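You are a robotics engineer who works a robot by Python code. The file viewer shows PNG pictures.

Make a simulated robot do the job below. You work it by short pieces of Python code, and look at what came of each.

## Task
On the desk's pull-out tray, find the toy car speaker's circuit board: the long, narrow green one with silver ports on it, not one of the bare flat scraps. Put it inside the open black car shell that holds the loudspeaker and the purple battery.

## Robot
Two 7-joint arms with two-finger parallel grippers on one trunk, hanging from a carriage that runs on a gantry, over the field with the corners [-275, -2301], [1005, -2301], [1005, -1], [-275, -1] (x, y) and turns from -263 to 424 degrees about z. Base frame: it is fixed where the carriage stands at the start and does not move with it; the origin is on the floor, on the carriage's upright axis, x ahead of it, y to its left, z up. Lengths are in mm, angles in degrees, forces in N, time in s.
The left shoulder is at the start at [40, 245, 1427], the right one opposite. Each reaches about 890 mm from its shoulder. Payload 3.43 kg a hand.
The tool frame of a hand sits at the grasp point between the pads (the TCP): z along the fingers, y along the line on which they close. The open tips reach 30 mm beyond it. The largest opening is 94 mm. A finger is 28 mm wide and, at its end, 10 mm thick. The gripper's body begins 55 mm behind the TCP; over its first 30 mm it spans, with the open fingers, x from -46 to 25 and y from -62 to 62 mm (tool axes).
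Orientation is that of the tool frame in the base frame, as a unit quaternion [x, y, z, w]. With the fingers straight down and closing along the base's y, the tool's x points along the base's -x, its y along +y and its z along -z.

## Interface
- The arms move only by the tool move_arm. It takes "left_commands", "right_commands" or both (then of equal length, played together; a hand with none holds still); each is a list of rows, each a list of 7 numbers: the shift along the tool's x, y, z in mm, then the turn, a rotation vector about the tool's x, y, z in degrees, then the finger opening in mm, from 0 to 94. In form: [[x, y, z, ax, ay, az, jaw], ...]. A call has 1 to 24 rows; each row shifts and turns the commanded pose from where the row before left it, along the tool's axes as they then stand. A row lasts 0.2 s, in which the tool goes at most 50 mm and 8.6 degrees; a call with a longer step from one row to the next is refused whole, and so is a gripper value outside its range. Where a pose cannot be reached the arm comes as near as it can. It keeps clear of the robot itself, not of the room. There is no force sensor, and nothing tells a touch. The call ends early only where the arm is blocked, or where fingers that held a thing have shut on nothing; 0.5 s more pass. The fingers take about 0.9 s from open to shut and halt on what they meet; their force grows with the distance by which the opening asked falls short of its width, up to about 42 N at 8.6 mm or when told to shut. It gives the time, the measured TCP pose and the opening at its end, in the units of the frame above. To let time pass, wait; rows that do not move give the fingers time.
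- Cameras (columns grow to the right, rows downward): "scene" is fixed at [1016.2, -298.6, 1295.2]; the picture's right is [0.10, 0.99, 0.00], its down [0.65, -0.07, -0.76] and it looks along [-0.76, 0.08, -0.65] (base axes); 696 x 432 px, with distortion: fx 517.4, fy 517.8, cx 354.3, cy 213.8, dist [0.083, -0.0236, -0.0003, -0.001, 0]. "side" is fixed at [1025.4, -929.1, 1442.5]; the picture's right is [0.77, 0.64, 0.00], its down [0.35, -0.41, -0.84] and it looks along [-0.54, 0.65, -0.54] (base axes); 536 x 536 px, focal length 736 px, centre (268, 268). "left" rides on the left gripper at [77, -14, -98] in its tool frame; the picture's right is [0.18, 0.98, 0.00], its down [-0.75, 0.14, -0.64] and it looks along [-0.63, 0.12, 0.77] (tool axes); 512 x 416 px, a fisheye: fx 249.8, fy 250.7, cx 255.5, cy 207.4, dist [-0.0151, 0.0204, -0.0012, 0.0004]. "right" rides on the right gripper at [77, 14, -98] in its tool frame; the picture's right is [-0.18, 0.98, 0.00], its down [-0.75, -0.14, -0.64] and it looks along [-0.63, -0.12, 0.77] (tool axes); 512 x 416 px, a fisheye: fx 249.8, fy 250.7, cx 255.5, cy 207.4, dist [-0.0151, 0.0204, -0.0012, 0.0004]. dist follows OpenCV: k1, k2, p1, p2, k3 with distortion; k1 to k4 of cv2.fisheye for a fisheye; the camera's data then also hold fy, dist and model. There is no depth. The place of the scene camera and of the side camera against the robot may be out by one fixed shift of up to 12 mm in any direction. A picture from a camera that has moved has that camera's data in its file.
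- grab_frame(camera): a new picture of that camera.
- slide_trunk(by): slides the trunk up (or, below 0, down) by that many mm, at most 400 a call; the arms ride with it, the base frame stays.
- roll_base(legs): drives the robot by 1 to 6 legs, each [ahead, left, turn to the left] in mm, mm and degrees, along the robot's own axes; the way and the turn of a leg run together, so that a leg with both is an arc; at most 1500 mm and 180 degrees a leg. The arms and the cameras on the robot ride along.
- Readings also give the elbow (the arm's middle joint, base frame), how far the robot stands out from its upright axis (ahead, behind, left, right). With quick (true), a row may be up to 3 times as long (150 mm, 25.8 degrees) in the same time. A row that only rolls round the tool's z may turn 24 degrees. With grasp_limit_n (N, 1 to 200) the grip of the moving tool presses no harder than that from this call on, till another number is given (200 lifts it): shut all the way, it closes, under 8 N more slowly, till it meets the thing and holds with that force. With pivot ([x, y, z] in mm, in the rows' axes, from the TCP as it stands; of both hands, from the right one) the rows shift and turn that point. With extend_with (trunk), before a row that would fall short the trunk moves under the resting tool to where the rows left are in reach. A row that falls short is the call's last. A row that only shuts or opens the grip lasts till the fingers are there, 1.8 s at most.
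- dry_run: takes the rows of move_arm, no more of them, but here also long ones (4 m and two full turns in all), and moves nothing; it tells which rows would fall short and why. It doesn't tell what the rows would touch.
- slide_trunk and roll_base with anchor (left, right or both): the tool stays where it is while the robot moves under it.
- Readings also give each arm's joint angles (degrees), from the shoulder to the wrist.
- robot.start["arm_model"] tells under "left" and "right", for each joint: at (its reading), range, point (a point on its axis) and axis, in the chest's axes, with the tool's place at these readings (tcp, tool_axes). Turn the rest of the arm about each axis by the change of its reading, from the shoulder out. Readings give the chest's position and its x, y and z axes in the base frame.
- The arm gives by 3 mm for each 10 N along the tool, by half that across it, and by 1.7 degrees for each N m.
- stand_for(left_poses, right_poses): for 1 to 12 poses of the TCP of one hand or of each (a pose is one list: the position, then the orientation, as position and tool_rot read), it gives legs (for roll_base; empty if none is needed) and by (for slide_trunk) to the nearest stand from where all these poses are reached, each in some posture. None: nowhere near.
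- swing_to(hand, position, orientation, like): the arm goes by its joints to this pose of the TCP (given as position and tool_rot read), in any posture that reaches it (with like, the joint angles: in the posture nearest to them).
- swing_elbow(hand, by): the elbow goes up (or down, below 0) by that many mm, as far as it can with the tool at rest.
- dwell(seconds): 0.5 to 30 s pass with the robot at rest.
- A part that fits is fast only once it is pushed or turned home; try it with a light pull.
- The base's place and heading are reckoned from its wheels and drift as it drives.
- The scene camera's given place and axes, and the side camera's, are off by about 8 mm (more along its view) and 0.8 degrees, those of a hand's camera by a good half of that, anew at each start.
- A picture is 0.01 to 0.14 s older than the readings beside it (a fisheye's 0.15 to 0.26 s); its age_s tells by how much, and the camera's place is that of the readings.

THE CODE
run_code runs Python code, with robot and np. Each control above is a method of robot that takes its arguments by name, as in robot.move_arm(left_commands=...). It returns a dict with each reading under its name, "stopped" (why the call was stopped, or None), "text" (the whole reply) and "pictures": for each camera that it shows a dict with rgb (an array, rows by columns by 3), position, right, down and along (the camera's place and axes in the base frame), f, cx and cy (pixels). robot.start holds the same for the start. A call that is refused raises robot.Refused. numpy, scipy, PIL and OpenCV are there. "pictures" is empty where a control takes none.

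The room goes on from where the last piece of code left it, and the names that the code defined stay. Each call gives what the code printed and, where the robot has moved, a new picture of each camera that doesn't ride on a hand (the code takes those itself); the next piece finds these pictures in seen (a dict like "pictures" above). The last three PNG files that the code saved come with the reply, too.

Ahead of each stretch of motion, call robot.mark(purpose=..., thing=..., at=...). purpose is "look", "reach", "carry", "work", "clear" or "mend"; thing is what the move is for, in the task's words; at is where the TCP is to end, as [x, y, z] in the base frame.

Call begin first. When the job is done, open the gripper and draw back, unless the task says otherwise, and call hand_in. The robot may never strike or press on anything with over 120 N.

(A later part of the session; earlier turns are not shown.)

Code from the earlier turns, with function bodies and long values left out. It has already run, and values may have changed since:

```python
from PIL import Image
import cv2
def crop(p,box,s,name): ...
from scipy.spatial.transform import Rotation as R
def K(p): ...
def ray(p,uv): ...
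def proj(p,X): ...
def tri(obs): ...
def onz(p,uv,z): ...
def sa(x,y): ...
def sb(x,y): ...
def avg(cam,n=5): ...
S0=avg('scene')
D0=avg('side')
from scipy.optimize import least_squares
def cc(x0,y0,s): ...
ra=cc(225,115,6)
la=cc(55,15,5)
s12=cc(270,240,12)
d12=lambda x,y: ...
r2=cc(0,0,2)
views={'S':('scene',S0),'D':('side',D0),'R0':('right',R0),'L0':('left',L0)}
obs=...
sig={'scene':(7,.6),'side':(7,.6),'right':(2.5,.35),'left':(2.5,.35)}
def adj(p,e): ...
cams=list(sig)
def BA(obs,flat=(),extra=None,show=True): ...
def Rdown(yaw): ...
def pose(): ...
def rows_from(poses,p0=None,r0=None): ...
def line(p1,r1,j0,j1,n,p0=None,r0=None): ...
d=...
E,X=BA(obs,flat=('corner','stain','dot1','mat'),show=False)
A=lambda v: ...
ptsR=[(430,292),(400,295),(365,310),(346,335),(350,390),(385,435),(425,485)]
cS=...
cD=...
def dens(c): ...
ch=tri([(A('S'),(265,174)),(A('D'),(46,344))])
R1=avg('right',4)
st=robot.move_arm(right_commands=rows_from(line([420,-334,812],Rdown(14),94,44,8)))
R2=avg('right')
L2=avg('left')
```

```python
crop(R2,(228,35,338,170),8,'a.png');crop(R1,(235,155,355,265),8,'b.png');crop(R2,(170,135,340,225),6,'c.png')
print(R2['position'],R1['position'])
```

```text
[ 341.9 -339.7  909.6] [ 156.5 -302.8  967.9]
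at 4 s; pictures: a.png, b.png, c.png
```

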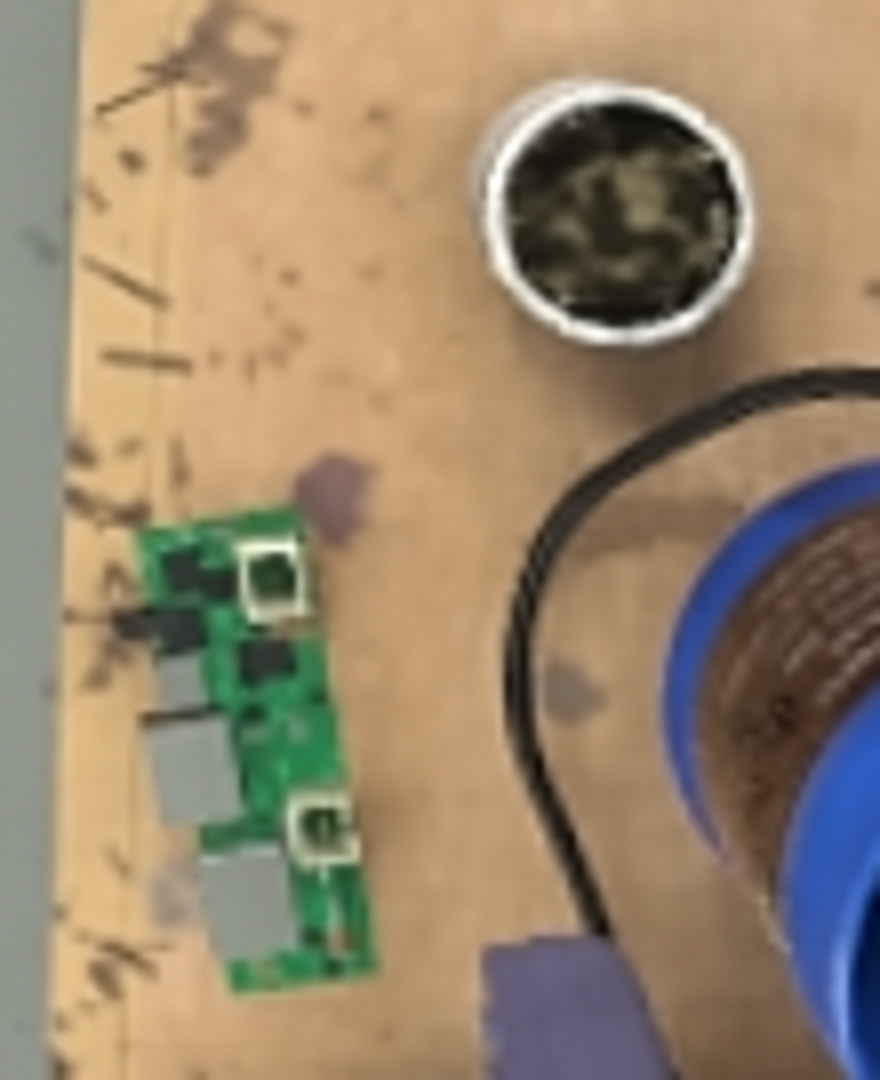

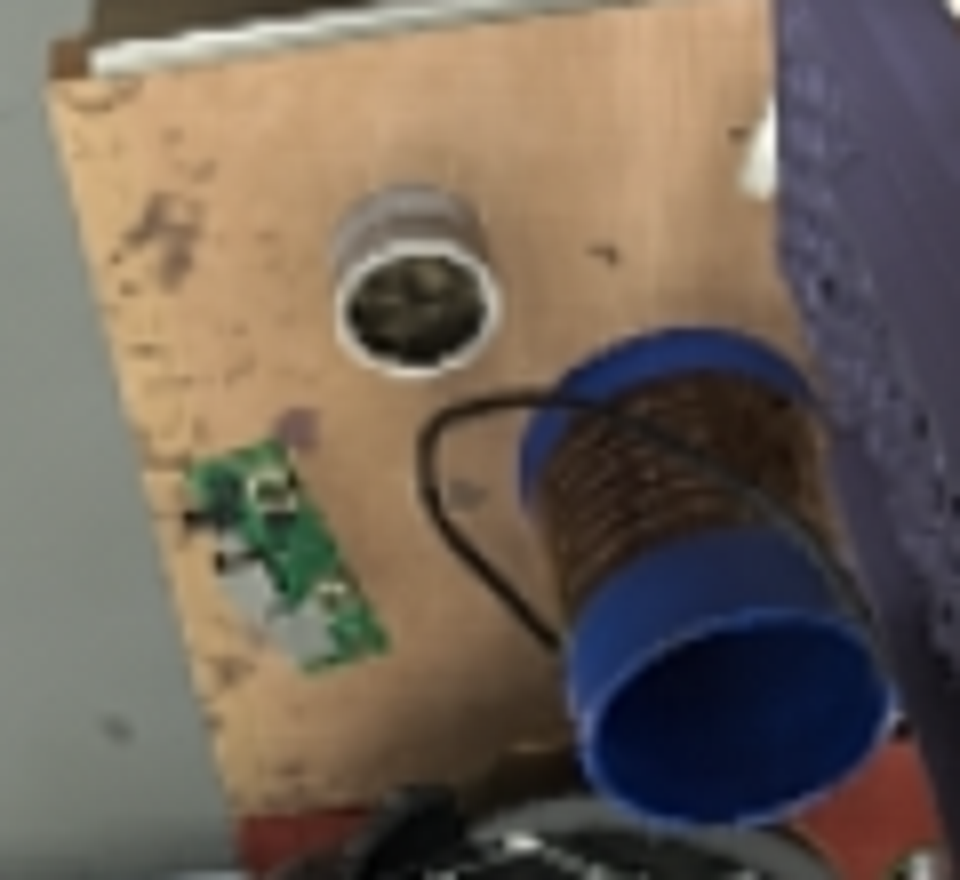

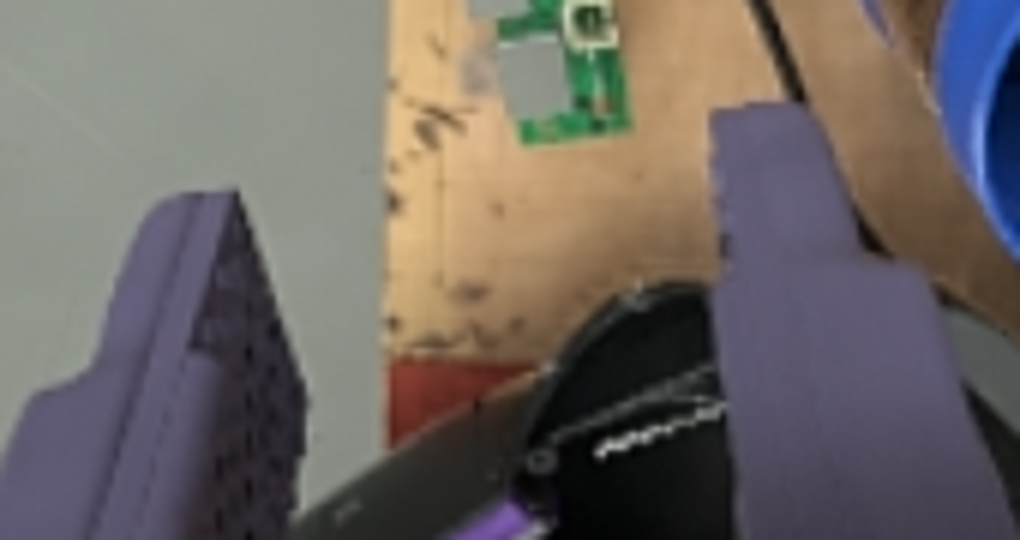

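```python
a2=cc(228,35,8);a1=cc(235,155,8);c2=cc(170,135,6)
views.update({'R1':('right',R1),'R2':('right',R2),'L2':('left',L2)})
for n,u2,u1 in [('tin',(620,214),(417,308)),('conn',(273,578),(273,494)),('b00',(133,531),(186,467)),('b01',(303,505),(276,438)),('b10',(232,995),(307,676)),('b11',(382,974),(391,650)),('stain',(335,495),(297,428))]:
    obs[n]['R2']=a2(*u2);obs[n]['R1']=a1(*u1)
obs['cup']['R1']=a1(736,718);obs['cup']['R2']=r2(731,307);obs['cup']['L2']=r2(170,225);obs['tin']['L2']=r2(156,121)
obs['st2']={'R2':a2(572,693),'R1':a1(466,494),'R0':ra(372,378)}
obs['st3']={'R2':a2(145,360),'R1':a1(146,350),'S':s12(178,48)}
obs['corner']['R2']=r2(481,14);obs['corner']['R1']=a1(48,82)
obs['dot1']['R2']=r2(830,301);obs['dot1']['L2']=r2(296,182)
obs['tubec']['R2']=r2(734,130);obs['tubec']['R1']=a1(740,188);obs['tubec']['L2']=r2(237,105)
obs['mat2']={'R2':c2(389,359),'R1':a1(238,818),'R0':ra(231,613)}
obs['mat']['R2']=r2(771,407)
obs['wplug']['R2']=r2(441,535)
obs['conn2']={'R2':a2(322,827),'R1':a1(333,597),'D':d12(975,232),'S':s12(345,315)}
obs['usb']={'R2':a2(190,772),'D':d12(845,265),'S':s12(228,275)}
obs['sd']={'R2':a2(248,902),'D':d12(1005,318),'S':s12(291,395)}
flat=('stain','st2','st3','dot1','corner')
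E,X=BA(obs,flat=flat)
p,r=pose()
for y,u in((-22,c2(237,190)),(22,c2(710,110))):
    print(u,proj(R2,p+r.apply([14,y,30])),proj(A('R2'),p+r.apply([14,y,30])))
```

```text
{'scene': array([ 4. ,  5. , -5.9, -0.1,  0.2, -0.3]), 'side': array([ 0.5,  4.1,  5.3, -0.4,  0. , -0.3]), 'right': array([ 2.2, -5. ,  0.4, -0.3, -0.4, -0.3]), 'left': array([-1.3,  2.8, -1.9, -0.7,  0.1,  0.1])}
tin [ 357.8 -298.3  697.6] {'S': 0.0, 'D': 0.6, 'R0': 0.1, 'L0': 0.2, 'R2': 0.2, 'R1': 0.3, 'L2': 0.6}
cup [ 411.3 -253.5  750.8] {'S': 0.3, 'D': 1.3, 'R0': 0.2, 'L0': 0.4, 'R1': 0.3, 'R2': 0.5, 'L2': 0.8}
conn [ 404.8 -330.2  686.6] {'S': 0.1, 'D': 0.5, 'R0': 0.3, 'L0': 0.3, 'R2': 0.4, 'R1': 0.5}
b00 [ 401.2 -346.   680.7] {'S': 0.2, 'D': 0.3, 'R0': 0.3, 'L0': 0.2, 'R2': 0.3, 'R1': 0.3}
b10 [ 462.  -331.3  681.1] {'S': 0.2, 'D': 0.2, 'R0': 0.1, 'L0': 0.4, 'R2': 0.1, 'R1': 0.5}
b11 [ 457.3 -312.6  681.7] {'D': 0.3, 'R0': 0.4, 'R2': 0.1, 'R1': 0.1}
b01 [ 397.  -327.5  680.8] {'R0': 0.8, 'L0': 0.6, 'R2': 0.4, 'R1': 0.1}
barL [ 479.  -291.2  719.2] {'S': 0.2, 'D': 0.4, 'L0': 0.4}
barR [ 526.9 -243.1  720.2] {'S': 0.1, 'D': 0.3, 'L0': 0.2}
wplug [ 624.7 -372.5  697.7] {'S': 0.1, 'D': 0.2, 'R0': 0.7, 'L0': 0.4, 'R2': 0.1}
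corner [ 315.  -353.4  680.1] {'S': 0.4, 'R0': 0.1, 'L0': 0.1, 'R2': 0.1, 'R1': 0.3}
mat [ 507.  -166.2  682.5] {'S': 0.1, 'D': 0.3, 'L0': 2.2, 'R2': 0.4}
stain [ 395.5 -323.6  680.4] {'S': 0.4, 'R0': 0.3, 'L0': 0.4, 'R2': 0.1, 'R1': 0.1}
dot1 [ 405.1 -196.3  681.7] {'S': 1.0, 'L0': 0.7, 'R2': 35.6, 'L2': 0.2}
spk [ 572.1 -314.8  711.9] {'S': 0.1, 'D': 0.1, 'L0': 0.2, 'R0': 0.0}
tubec [ 352.  -239.6  684.5] {'D': 0.8, 'R0': 0.4, 'L0': 0.1, 'R2': 0.2, 'R1': 0.2, 'L2': 0.4}
st2 [ 417.5 -293.4  680.7] {'R2': 0.1, 'R1': 0.0, 'R0': 0.2}
st3 [ 379.2 -345.9  680.8] {'R2': 1.8, 'R1': 4.2, 'S': 1.4}
mat2 [ 510.7 -353.6  678.2] {'R2': 0.2, 'R1': 0.3, 'R0': 0.3}
conn2 [ 435.5 -322.1  686. ] {'R2': 0.1, 'R1': 0.0, 'D': 0.2, 'S': 0.2}
usb [ 428.5 -338.1  687.7] {'R2': 0.0, 'D': 0.1, 'S': 0.1}
sd [ 447.3 -330.   683.7] {'R2': 0.3, 'D': 0.4, 'S': 0.1}
(209.08333333333334, 166.25) [[216.1 159.9]] [[214.1 166.8]]
(287.9166666666667, 152.91666666666666) [[290.8 147.5]] [[289.2 154.8]]
at 4 s; pictures: none, as the robot has not moved
```

```python
del obs['dot1']['R2']; del obs['st3']; flat=('stain','st2','dot1','corner')
robot.mark(purpose='reach',thing='green circuit board with silver ports',at=[429,-330.5,711])
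st=robot.move_arm(right_commands=rows_from(line([429,-330.5,728],Rdown(13.8),44,33,6)))
print(st['text'])
R3=avg('right');S3=avg('scene');D3=avg('side')
crop(R3,(190,30,330,190),6,'a.png')
def two(Sx,Dx,bs,bd,name,n=600):
    im=Image.new('RGB',(2*n,n))
    im.paste(Image.fromarray(Sx['rgb']).crop(bs).resize((n,n),Image.BICUBIC),(0,0))
    im.paste(Image.fromarray(Dx['rgb']).crop(bd).resize((n,n),Image.BICUBIC),(n,0));im.save(name)
two(S3,D3,(255,215,330,290),(180,335,255,410),'b.png')
crop(R3,(0,0,512,416),2,'c.png')
```

```text
t: 5.7
left_position: [387.8, -53.8, 897.7]
left_tool_rot: [-0.001, 1.0, 0.0, 0.001]
left_gripper_width: 94.0
left_joint angles: [10.1, -8.7, -39.8, 96.2, -0.4, -109.5, 40.9]
left_elbow: [122.6, 173.9, 995.5]
right_position: [427.8, -327.7, 727.1]
right_tool_rot: [-0.12, 0.993, -0.001, 0.0]
right_gripper_width: 34.8
right_joint angles: [38.0, 45.1, -68.3, 75.5, -61.6, -27.8, 92.4]
right_elbow: [206.8, -467.4, 1120.8]
right joints allow a turn about the tool's z of: [270.0, -300.0]
trunk travel left (down, up): [-470.0, 311.0]
robot x, y, heading: [-1.2, 0.3, 0.3]
stands out: [489.0, 94.0, 311.0, 543.0]
chest position: [-0.5, -0.6, 1317.5]
chest axes: [[1.0, 0.0, 0.0], [0.0, 1.0, 0.0], [0.0, 0.0, 1.0]]
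at 6 s; pictures: scene, side, a.png, b.png, c.png
```

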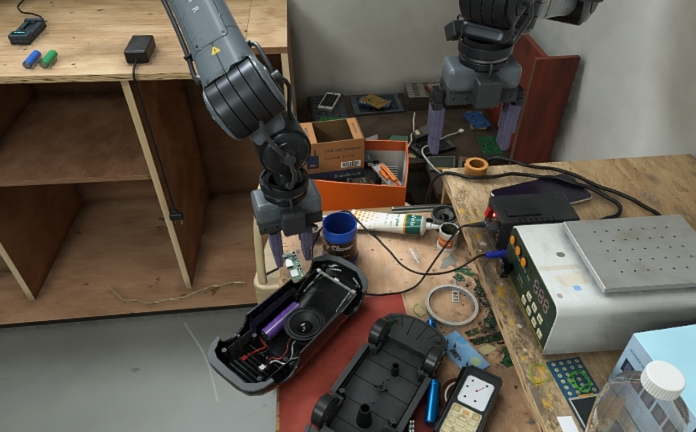

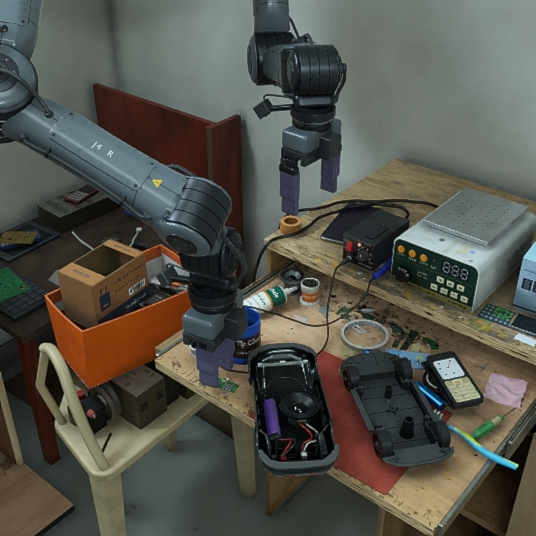

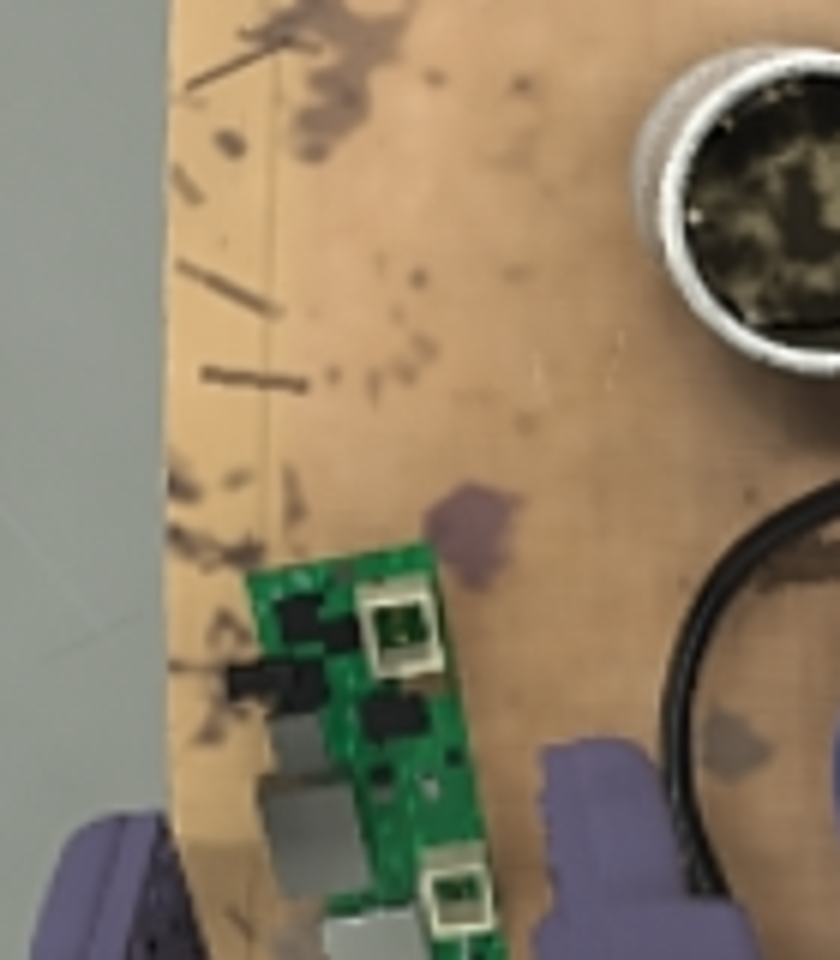

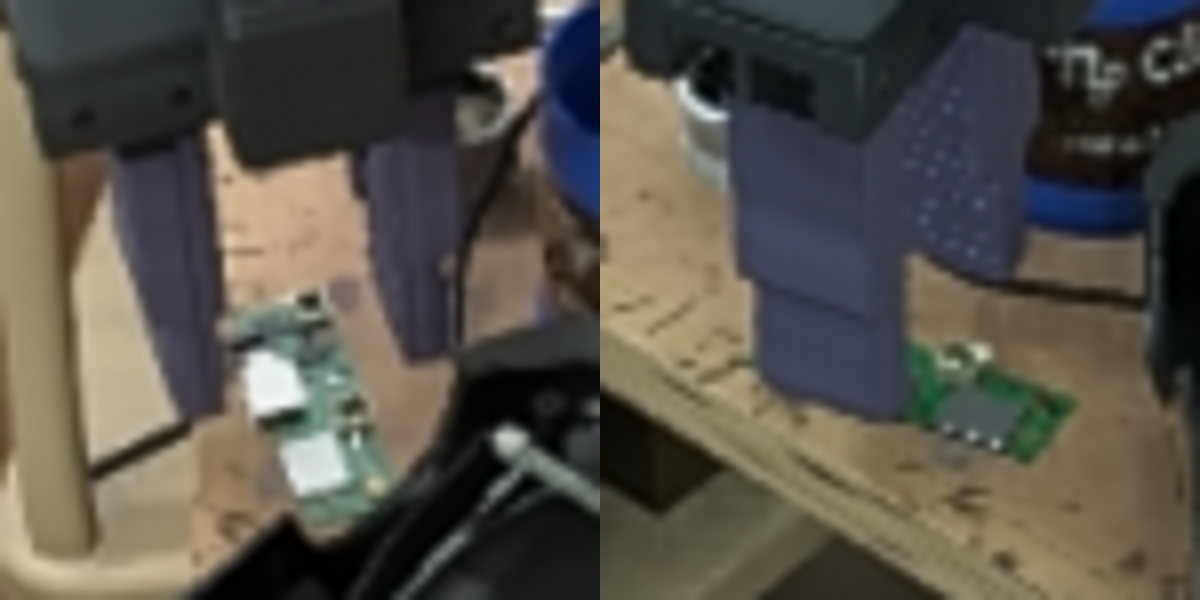

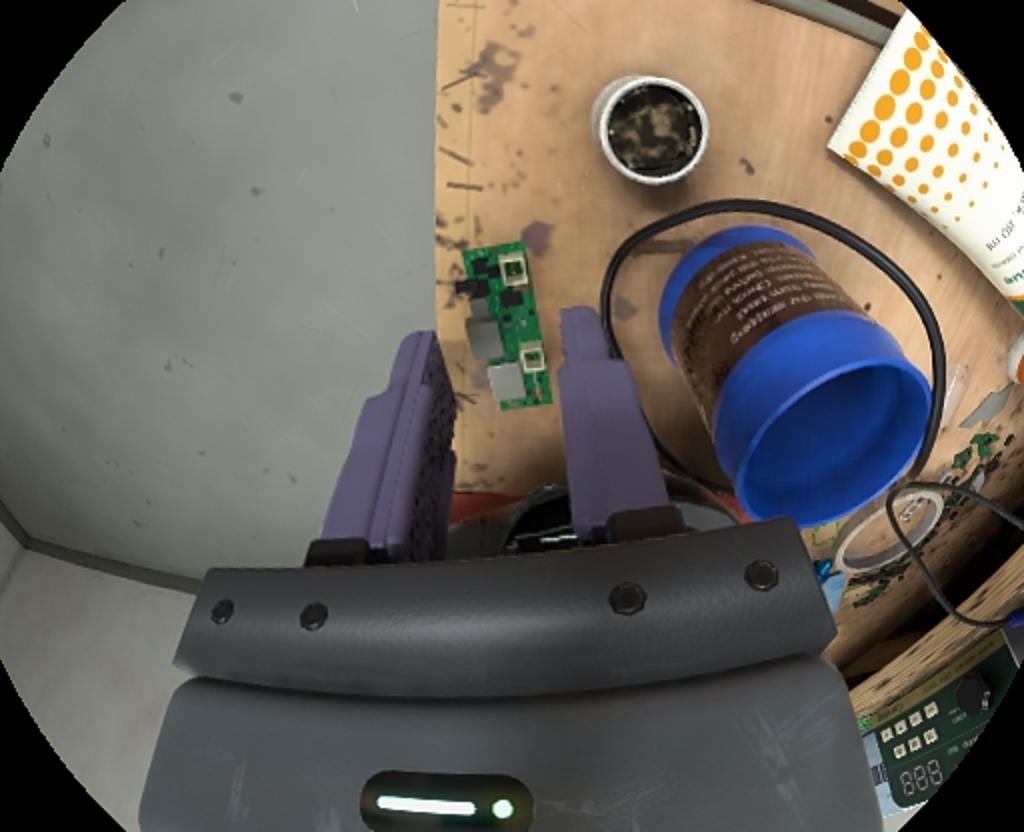

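```python
a3=cc(190,30,6)
views['R3']=('right',R3);views['S3']=('scene',S3);views['D3']=('side',D3)
for n,u in [('conn',(400,633)),('b00',(245,575)),('b01',(434,544)),('stain',(470,532)),('st2',(735,743)),('conn2',(457,899)),('usb',(318,842))]: obs[n]['R3']=a3(*u)
for n,u in [('tin',(654,130)),('b10',(500,410)),('b11',(552,403)),('sd',(507,383)),('tubec',(828,146)),('mat2',(452,491))]: obs[n]['R3']=r2(*u)
obs['st3']={'R2':a2(146,360),'R3':a3(254,379)}
obs['st4']={'R2':a2(131,159),'R3':a3(230,143)}
obs['st5']={'R2':a2(291,275),'R3':a3(418,277)}
obs['st6']={'R2':r2(677,143),'R3':r2(747,166),'R1':a1(603,253),'R0':ra(450,217),'L0':la(417,187)}
flat=('stain','st2','dot1','corner','st3','st4','st5','st6')
def BA2(obs,flat,tips=()):
    names=list(obs);hv=[v for v in views if views[v][0] in('right','left')]
    X0=np.array([tri([(views[v][1],uv) for v,uv in obs[n].items()])[0] for n in names]);k=24+6*len(hv)
    def cam(x):
        E={c:x[6*i:6*i+6] for i,c in enumerate(cams)}
        return E,{v:adj(p,E[c]+(x[24+6*hv.index(v):30+6*hv.index(v)] if v in hv else 0)) for v,(c,p) in views.items()}
    def f(x):
        E,C=cam(x);X=x[k:].reshape(-1,3);r=[]
        for c in cams: r+=list(E[c][:3]/sig[c][0])+list(E[c][3:]/sig[c][1])
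        r+=list((x[24:k].reshape(-1,6)/[.9,.9,.9,.15,.15,.15]).ravel())
        for v in views:
            idx=[i for i,n in enumerate(names) if v in obs[n]]
            if idx: r+=list(((proj(C[v],X[idx])-np.array([obs[names[i]][v] for i in idx]))/.35).ravel())
        z=np.array([X[names.index(n),2] for n in flat]);r+=list((z-z.mean())/.3)
        for pt,uv in tips: r+=list((proj(adj(TC,E['right']),pt)[0]-uv)/1.5)
        return np.array(r)
    s=least_squares(f,np.r_[np.zeros(k),X0.ravel()],loss='soft_l1',f_scale=2,x_scale='jac',max_nfev=40)
    E,C=cam(s.x);X=dict(zip(names,s.x[k:].reshape(-1,3)))
    return E,C,X
al=np.array([-.632,-.118,.766]);al/=np.linalg.norm(al);ri=np.array([-.1823,.9832,0]);ri-=al*(ri@al);ri/=np.linalg.norm(ri)
TC=dict(R3);TC.update(position=np.array([77,14,-98.]),right=ri,along=al,down=np.cross(al,ri))
E,C,X=BA2(obs,flat);print(E)
for n in X: print(n,X[n],{v:round(float(np.linalg.norm(proj(C[v],X[n])[0]-uv)),1) for v,uv in obs[n].items()})
s8=cc(255,215,8);d8=lambda x,y:cc(180,335,8)(x-600,y)
print('tipA outer front',tri([(C['S3'],s8(186,420)),(C['D3'],d8(890,422))]))
print('tipB inner front',tri([(C['S3'],s8(408,363)),(C['D3'],d8(1003,282))]))
p,r=pose();print('tcp from cam',R3['position']-r.apply([77,14,-98]),C['R3']['position']-r.apply(adj(TC,E['right'])['position']))
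for y,u in ((-17.4,a3(163,812)),(17.4,a3(540,747)),(-22,c2(237,190)),(22,c2(710,110)),(-47,r2(343,348)),(47,r2(664,297))):
    print(y,np.array(u),proj(adj(TC,E['right']),[11,y,30]),onz(adj(TC,E['right']),u,30))
```

```text
{'scene': array([ 5. ,  5.9, -4.5, -0. ,  0.1, -0.2]), 'side': array([ 2.3,  5.9,  7.9, -0.3, -0.1, -0.2]), 'right': array([ 1.4, -3.5, -0.9, -0.1, -0.4, -0.4]), 'left': array([-2.4,  2. , -1.6, -0.7,  0.1,  0. ])}
tin [ 358.1 -298.8  698.1] {'S': 0.1, 'D': 0.5, 'R0': 0.1, 'L0': 0.1, 'R2': 0.1, 'R1': 0.2, 'L2': 0.4, 'R3': 0.1}
cup [ 411.5 -253.9  751.5] {'S': 0.1, 'D': 1.0, 'R0': 0.3, 'L0': 0.3, 'R1': 0.3, 'R2': 0.4, 'L2': 0.3}
conn [ 404.9 -330.7  687. ] {'S': 0.1, 'D': 0.4, 'R0': 0.4, 'L0': 0.3, 'R2': 0.2, 'R1': 0.5, 'R3': 0.2}
b00 [ 401.5 -346.5  681.2] {'S': 0.2, 'D': 0.3, 'R0': 0.4, 'L0': 0.3, 'R2': 0.2, 'R1': 0.3, 'R3': 0.1}
b10 [ 462.2 -332.   681.5] {'S': 0.3, 'D': 0.1, 'R0': 0.1, 'L0': 0.3, 'R2': 0.3, 'R1': 0.5, 'R3': 0.5}
b11 [ 457.4 -313.3  681.9] {'D': 0.1, 'R0': 0.6, 'R2': 0.4, 'R1': 0.2, 'R3': 0.5}
b01 [ 397.4 -327.9  681.1] {'R0': 0.8, 'L0': 0.5, 'R2': 0.3, 'R1': 0.3, 'R3': 0.1}
barL [ 479.1 -291.7  719.4] {'S': 0.3, 'D': 0.4, 'L0': 0.4}
barR [ 526.9 -243.6  720.3] {'S': 0.1, 'D': 0.3, 'L0': 0.2}
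wplug [ 624.5 -372.8  697.9] {'S': 0.2, 'D': 0.2, 'R0': 0.5, 'L0': 0.4, 'R2': 0.1}
corner [ 315.2 -354.   680.2] {'S': 0.3, 'R0': 0.1, 'L0': 0.2, 'R2': 0.1, 'R1': 0.3}
mat [ 506.8 -166.9  682.6] {'S': 0.1, 'D': 0.2, 'L0': 2.1, 'R2': 0.5}
stain [ 396.  -324.2  680.4] {'S': 0.3, 'R0': 0.2, 'L0': 0.6, 'R2': 0.2, 'R1': 0.1, 'R3': 0.2}
dot1 [ 404.6 -198.3  680.5] {'S': 0.3, 'L0': 0.1, 'L2': 0.3}
spk [ 572.2 -315.2  712.3] {'S': 0.1, 'D': 0.1, 'L0': 0.2, 'R0': 0.2}
tubec [ 352.1 -240.1  685. ] {'D': 0.9, 'R0': 0.4, 'L0': 0.0, 'R2': 0.3, 'R1': 0.1, 'L2': 0.6, 'R3': 0.2}
st2 [ 417.8 -293.8  680.4] {'R2': 0.2, 'R1': 0.2, 'R0': 0.2, 'R3': 0.3}
mat2 [ 510.3 -353.1  679.6] {'R2': 0.9, 'R1': 0.3, 'R0': 0.5, 'R3': 1.8}
conn2 [ 435.8 -322.7  686.6] {'R2': 0.2, 'R1': 0.2, 'D': 0.2, 'S': 0.2, 'R3': 0.2}
usb [ 428.7 -338.2  688.1] {'R2': 0.4, 'D': 0.2, 'S': 0.2, 'R3': 0.4}
sd [ 447.6 -330.4  684.3] {'R2': 0.3, 'D': 0.4, 'S': 0.1, 'R3': 0.1}
st3 [ 381.3 -346.   680.4] {'R2': 0.1, 'R3': 0.1}
st4 [ 358.1 -348.8  680.4] {'R2': 0.1, 'R3': 0.1}
st5 [ 370.5 -330.9  680.4] {'R2': 0.2, 'R3': 0.1}
st6 [ 365.  -263.8  680.5] {'R2': 0.9, 'R3': 0.5, 'R1': 0.4, 'R0': 0.1, 'L0': 0.2}
tipA outer front (array([ 448.1, -354.4,  699.2]), [0.2, 0.2])
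tipB inner front (array([ 435.7, -310.7,  697.5]), [0.7, 0.7])
tcp from cam [ 428.7 -327.6  726.6] [ 427.5 -329.3  726.7]
-17.4 [216.8 164.9] [[223.4 164.7]] [ 11.6 -21.3  30. ]
17.4 [279.6 154.1] [[282.3 155.4]] [12.1 16.  30. ]
-22 [209.1 166.2] [[216. 166.]] [ 11.7 -26.1  30. ]
22 [287.9 152.9] [[290.3 154.3]] [12.1 20.8 30. ]
-47 [171.2 173.8] [[177.9 173.2]] [ 11.6 -51.5  30. ]
47 [331.8 148.2] [[332.6 148.9]] [11.5 46.5 30. ]
at 6 s; pictures: none, as the robot has not moved
```

```python
st=robot.move_arm(right_commands=[[-.4,0,7,0,0,0,33],[-.3,0,5.5,0,0,0,33],[-.2,0,3.3,0,0,0,33]])
print(st['stopped'],st['right_position'],st['right_tool_rot'],st['right_gripper_width'])
R4=avg('right');S4=avg('scene');D4=avg('side')
p,r=pose();print(R4['position']-r.apply([77,14,-98]))
crop(R4,(190,110,320,240),7,'a.png');two(S4,D4,(255,215,330,290),(180,335,255,410),'b.png')
```

```text
None [427.9, -328.4, 713.1] [-0.12, 0.993, -0.001, 0.0] 34.8
[ 428.  -328.6  711.5]
at 7 s; pictures: scene, side, a.png, b.png
```

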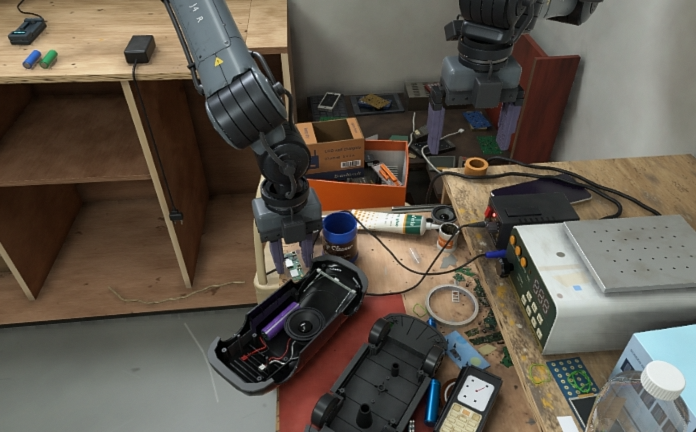

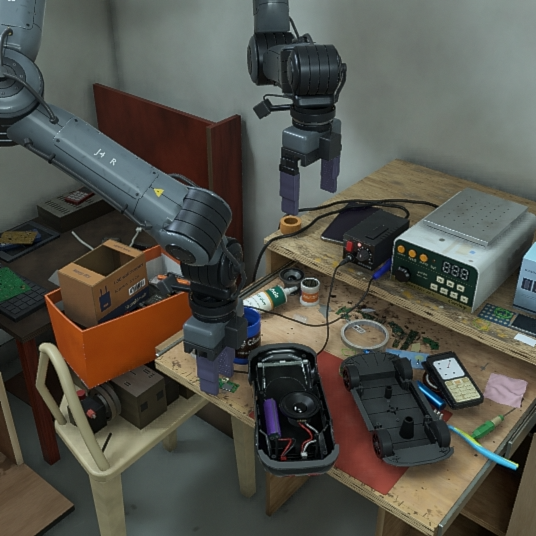

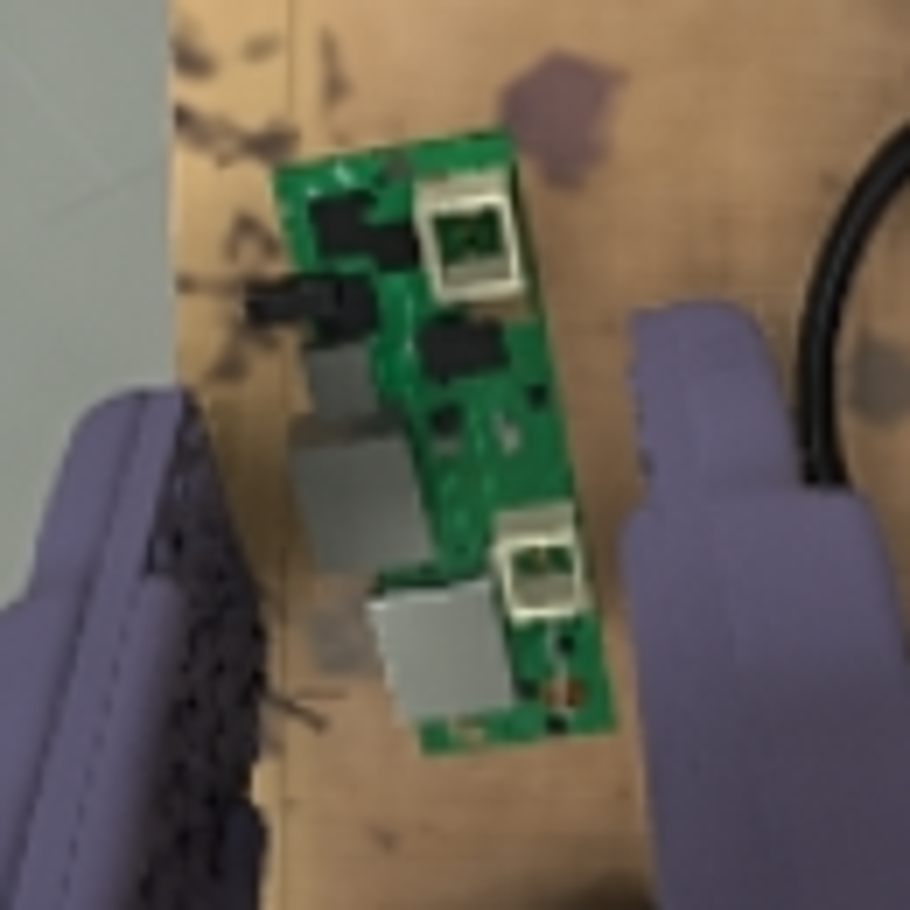

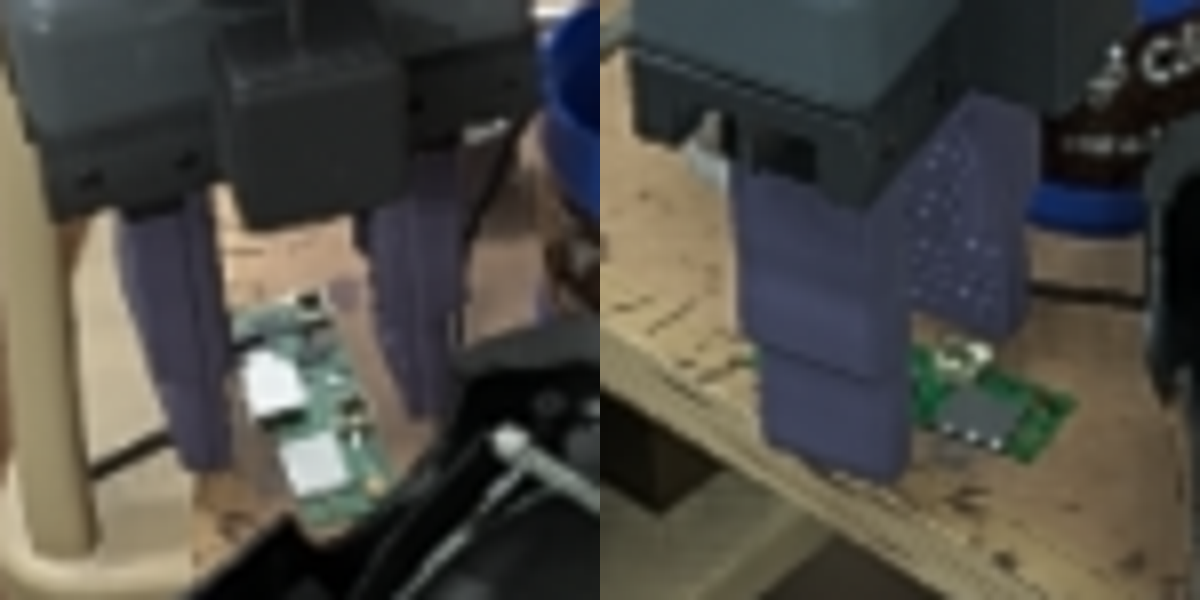

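```python
a4=cc(190,110,7)
o4={n:a4(*u) for n,u in [('conn',(470,245)),('b00',(272,167)),('b01',(509,127)),('b10',(421,756)),('b11',(620,732)),('stain',(562,115)),('conn2',(540,577)),('usb',(362,505)),('sd',(443,652))]}
def loc(c0,o):
    def f(t):
        q=dict(c0);q['position']=c0['position']+t
        return np.concatenate([proj(q,X[n])[0]-u for n,u in o.items()])
    s=least_squares(f,np.zeros(3));q=dict(c0);q['position']=c0['position']+s.x;return s.x,np.abs(s.fun).max(),q
t,e,C4=loc(C['R3'],o4);print(t,e)
print('tipB inner front',tri([(C['S3'],s8(412,420)),(C['D3'],d8(1005,341))]))
print('tipA outer front',tri([(C['S3'],s8(190,470)),(C['D3'],d8(890,485))]))
for z in (680.4,682,684):
    a=onz(C4,a4(188,388),z);b=onz(C4,a4(632,313),z);print(z,a,b,np.linalg.norm(a-b))
```

```text
[  0.7  -0.2 -14.4] 0.8995336292777552
tipB inner front (array([ 436.1, -310.7,  682.3]), [0.1, 0.1])
tipA outer front (array([ 447.8, -355. ,  684.2]), [0.5, 0.5])
680.4 [ 422.6 -353.7  680.4] [ 413.3 -316.8  680.4] 38.119655749539284
682 [ 421.7 -353.5  682. ] [ 412.5 -317.   682. ] 37.64436969190632
684 [ 420.5 -353.2  684. ] [ 411.4 -317.2  684. ] 37.05026211986521
at 7 s; pictures: none, as the robot has not moved
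```

```python
st=robot.move_arm(right_commands=[[0,0.3,1.9,0,0,0,33],[0,0,0,0,0,0,0]],grasp_limit_n=14)
print(st['stopped'],st['right_position'],st['right_tool_rot'],st['right_gripper_width'])
R5=avg('right');S5=avg('scene');D5=avg('side')
p,r=pose();print(R5['position']-r.apply([77,14,-98]))
crop(R5,(190,110,320,240),7,'a.png');two(S5,D5,(255,215,330,290),(180,335,255,410),'b.png')
```

```text
None [428.7, -329.3, 710.5] [-0.12, 0.993, -0.001, 0.0] 22.0
[ 427.8 -329.4  709.4]
at 8 s; pictures: scene, side, a.png, b.png
```

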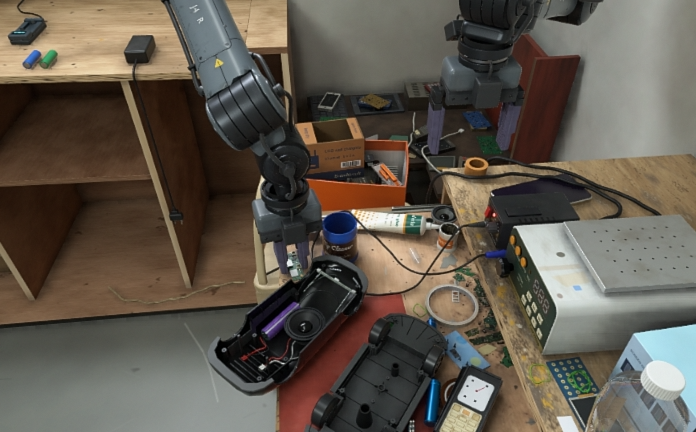

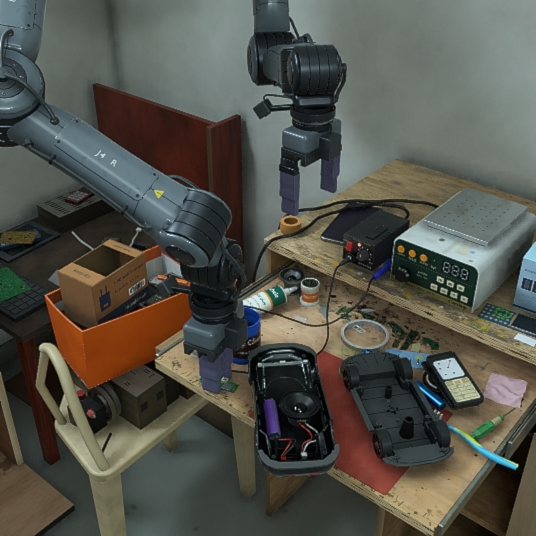

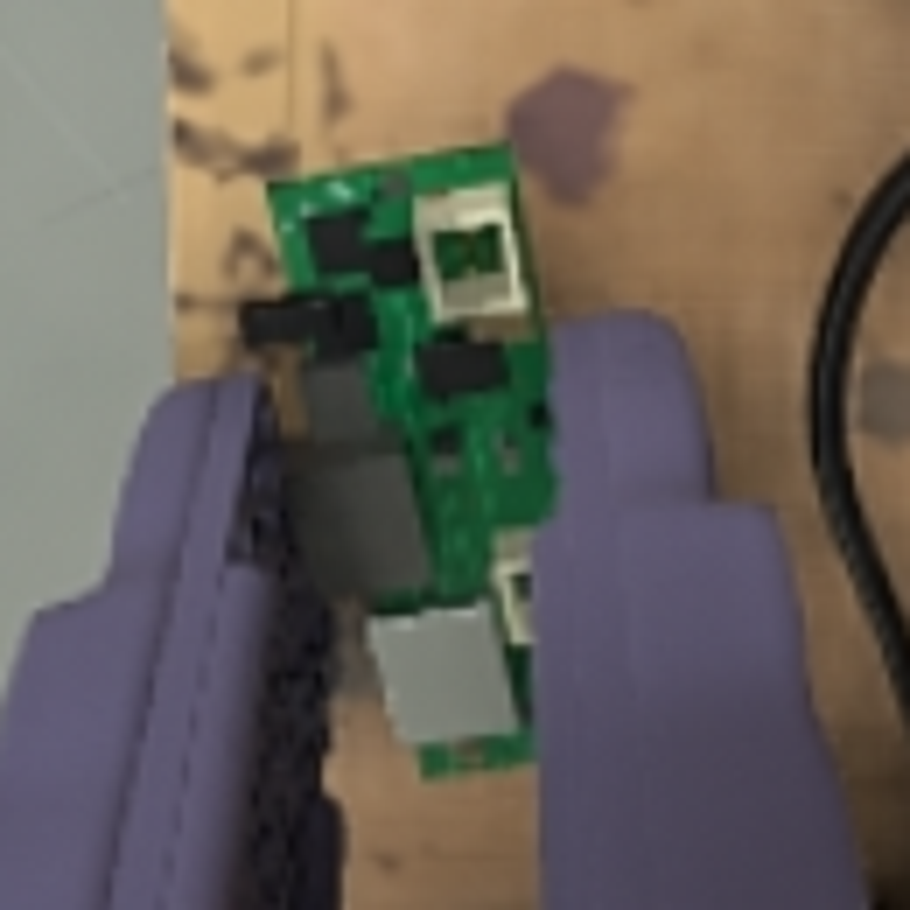

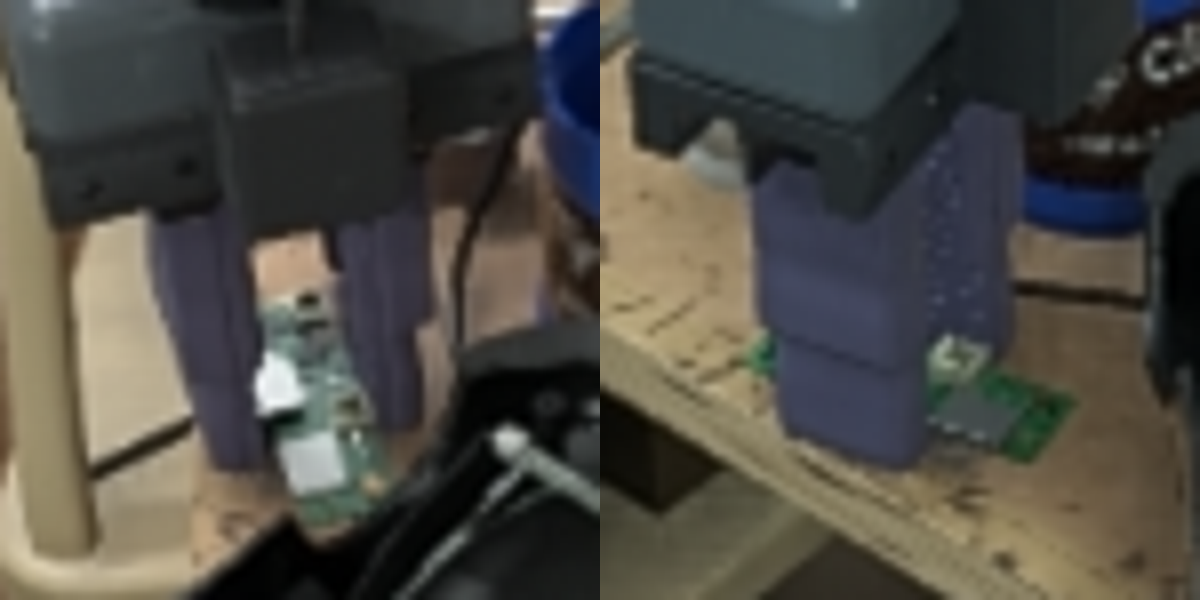

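```python
O=(X['barL']+X['barR'])/2;O[2]=0
ev=X['barR']-X['barL'];ev[2]=0;ev/=np.linalg.norm(ev);es=np.array([ev[1],-ev[0],0])
def sh(P_): P_=np.array(P_);return np.array([(P_-O)@es,(P_-O)@ev,P_[2]])
def W(s,v,z): return O+s*es+v*ev+[0,0,z]
def ortho(c,z,k=5,sr=(-45,185),vr=(-55,55),g=.6):
    ss,vv=np.meshgrid(np.arange(sr[0],sr[1],1/k),np.arange(vr[0],vr[1],1/k),indexing='ij')
    Pw=O+ss.reshape(-1,1)*es+vv.reshape(-1,1)*ev+[0,0,z]
    u=proj(c,Pw).reshape(*ss.shape,2).astype(np.float32)
    im=cv2.remap(c['rgb'],u[...,0],u[...,1],cv2.INTER_CUBIC)
    im=(255*(im/255.)**g).astype(np.uint8)
    for s in range(-40,sr[1],20):
        for v in range(-40,41,20): cv2.circle(im,(int((v-vr[0])*k),int((s-sr[0])*k)),2,(255,255,0),-1)
        cv2.putText(im,str(s),(2,int((s-sr[0])*k)),0,.5,(255,255,0))
    return im
Image.fromarray(np.hstack([ortho(C[v],700,4) for v in ('S','D','L0')])).save('a.png')
def gcrop(p,box,s,name,g=.55):
    q={'rgb':(255*(p['rgb']/255.)**g).astype(np.uint8)};crop(q,box,s,name)
gcrop(S0,(255,245,375,355),9,'b.png');gcrop(D0,(240,335,340,445),9,'c.png')
print(O,es,ev,sh(X['spk']),sh(X['wplug']))
```

```text
[ 503.  -267.6    0. ] [ 0.7 -0.7  0. ] [0.7 0.7 0. ] [ 82.6  15.  712.3] [160.3  11.  697.9]
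at 8 s; pictures: a.png, b.png, c.png
```

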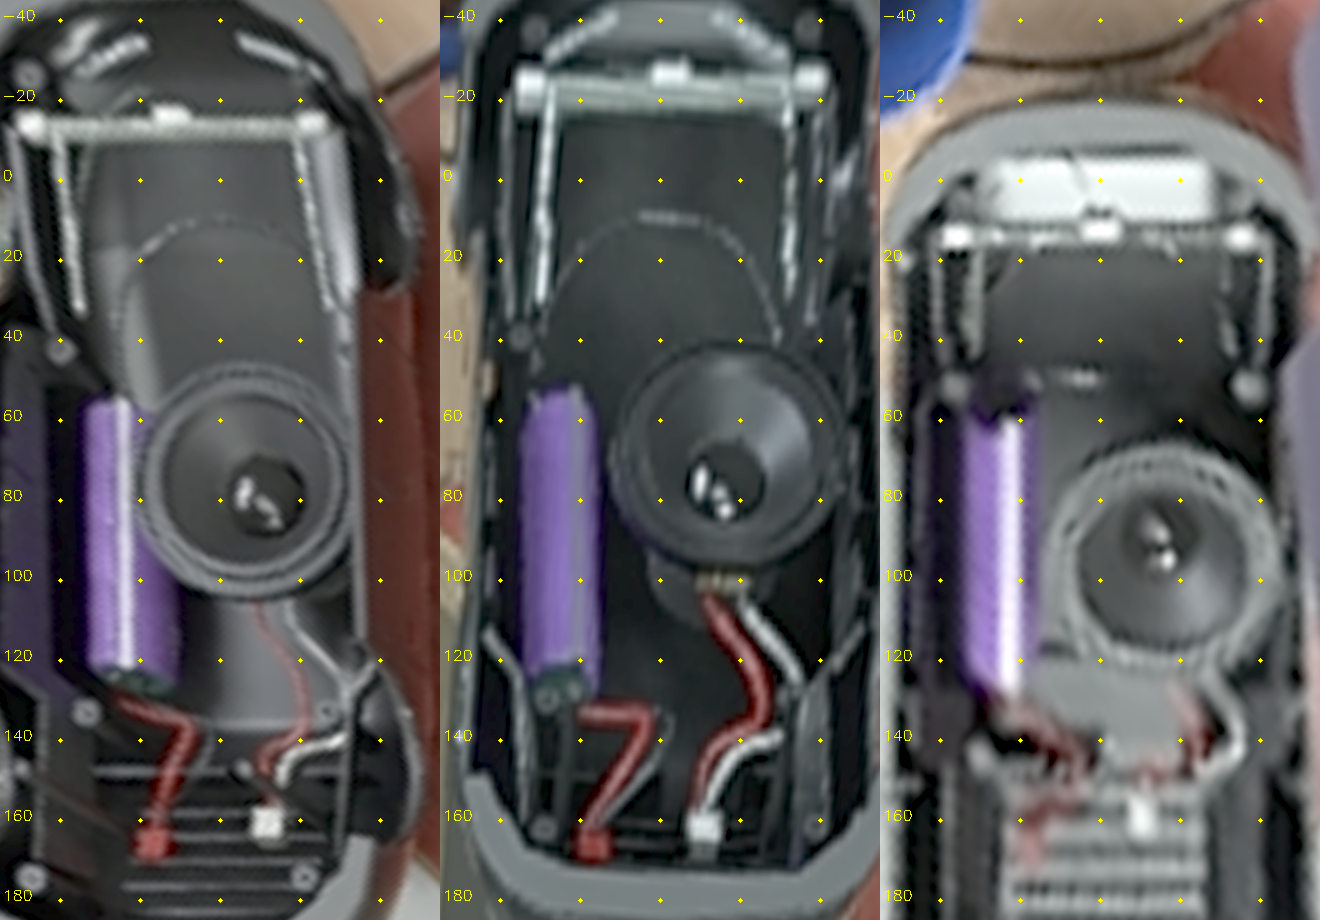

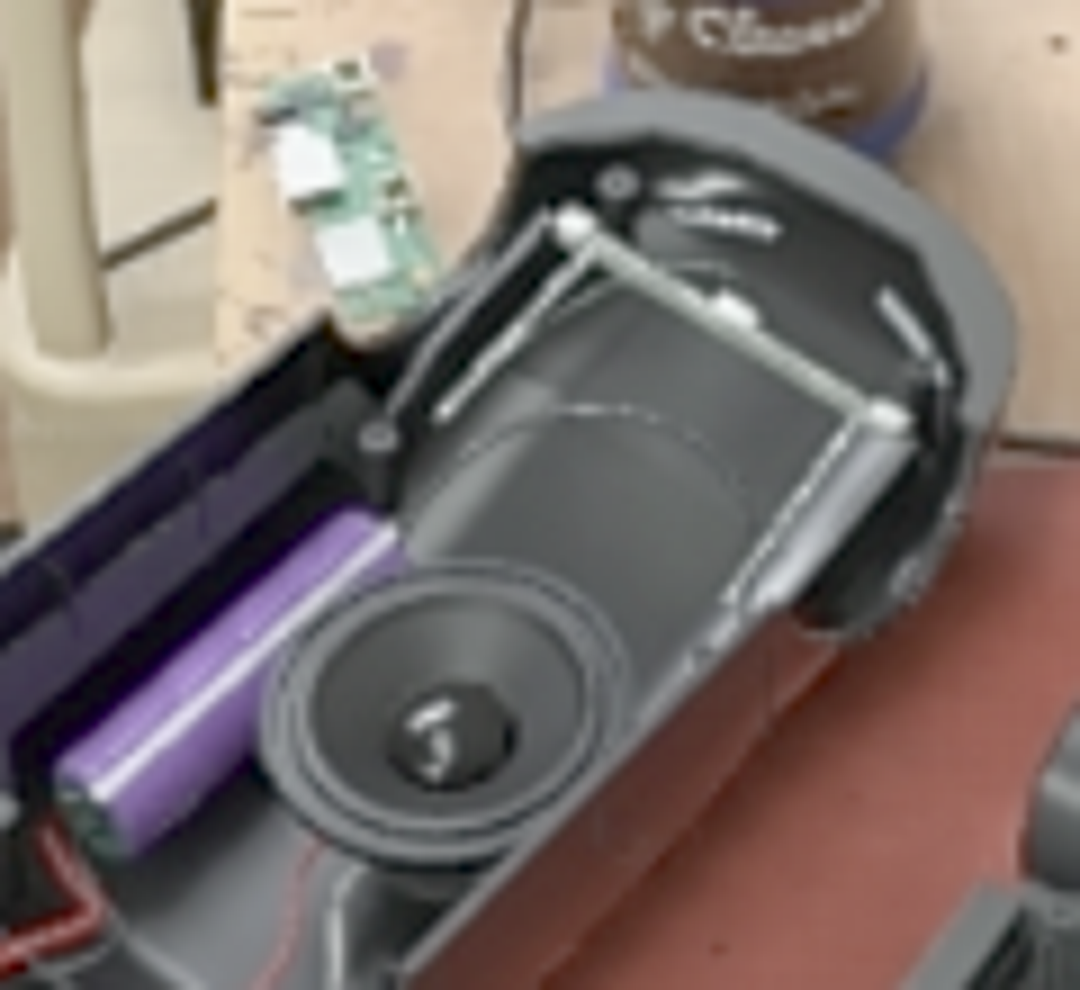

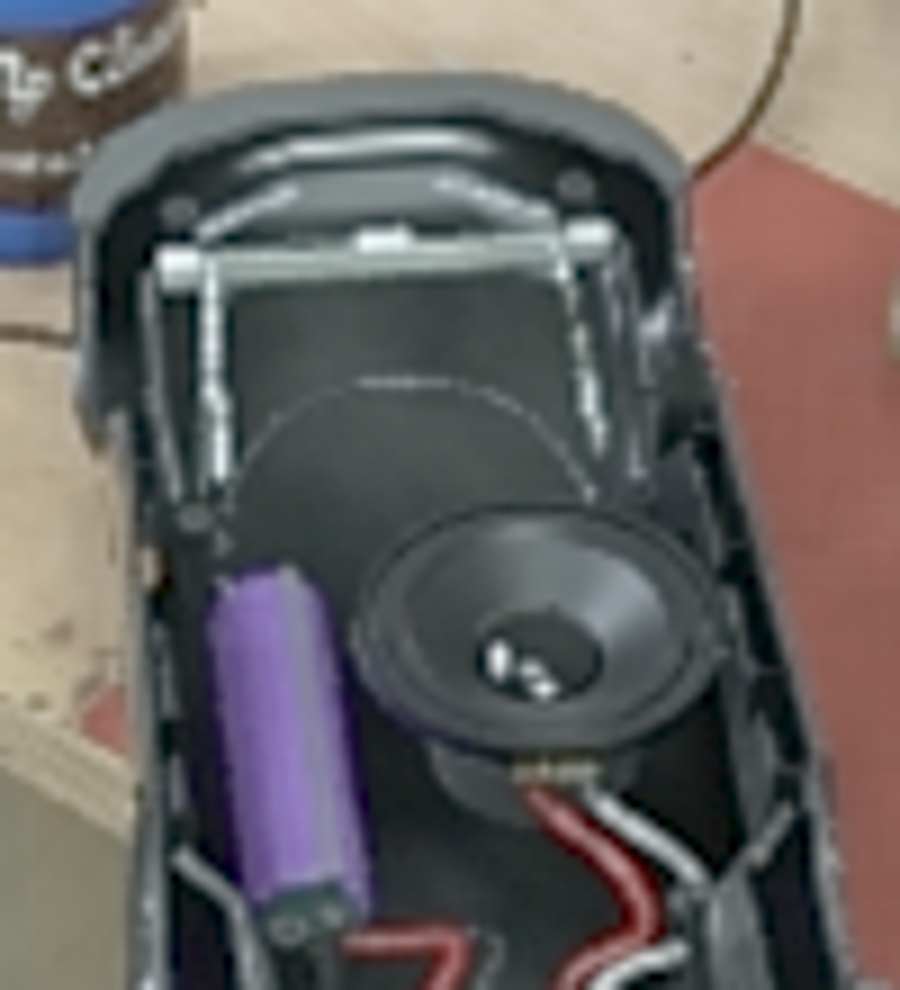

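```python
tg=W(29,0,738);print(tg)
robot.mark(purpose='carry',thing='circuit board into the open black car shell',at=[float(v) for v in tg])
p,r=pose()
way=[(p+[0,0,6],r,0),(p+[0,0,22],r,0),(p+[0,0,46],r,0),([432,-328,780],Rdown(16),0),([446,-322,794],Rdown(22),0),([470,-311,799],Rdown(29),0),([496,-300,798],Rdown(36),0),([515,-292,792],Rdown(42),0),([tg[0],tg[1],782],Rdown(45),0)]
st=robot.move_arm(right_commands=rows_from(way))
print(st['text'])
R6=avg('right');S6=avg('scene');D6=avg('side');L6=avg('left')
gcrop(R6,(150,60,380,280),4,'a.png',.65);two(S6,D6,(250,215,380,345),(235,310,355,430),'b.png');gcrop(L6,(20,110,150,240),7,'c.png',.65)
```

```text
[ 523.6 -288.1  738. ]
t: 10.2
left_position: [387.9, -53.4, 897.7]
left_tool_rot: [-0.001, 1.0, 0.0, 0.001]
left_gripper_width: 94.0
left_joint angles: [10.1, -8.7, -39.8, 96.4, -0.4, -109.7, 41.0]
left_elbow: [123.3, 171.9, 994.5]
right_position: [525.1, -286.6, 781.6]
right_tool_rot: [-0.383, 0.924, -0.001, 0.0]
right_gripper_width: 22.1
right_joint angles: [53.4, 33.6, -73.3, 61.0, -69.9, -23.3, 63.6]
right_elbow: [287.1, -409.6, 1149.1]
right joints allow a turn about the tool's z of: [310.0, -270.0]
trunk travel left (down, up): [-470.0, 311.0]
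robot x, y, heading: [-1.2, 0.3, 0.3]
stands out: [587.0, 94.0, 312.0, 485.0]
chest position: [1.0, -0.5, 1316.5]
chest axes: [[1.0, 0.0, 0.0001], [0.0, 1.0, 0.0002], [-0.0001, -0.0002, 1.0]]
at 10 s; pictures: scene, side, a.png, b.png, c.png
```

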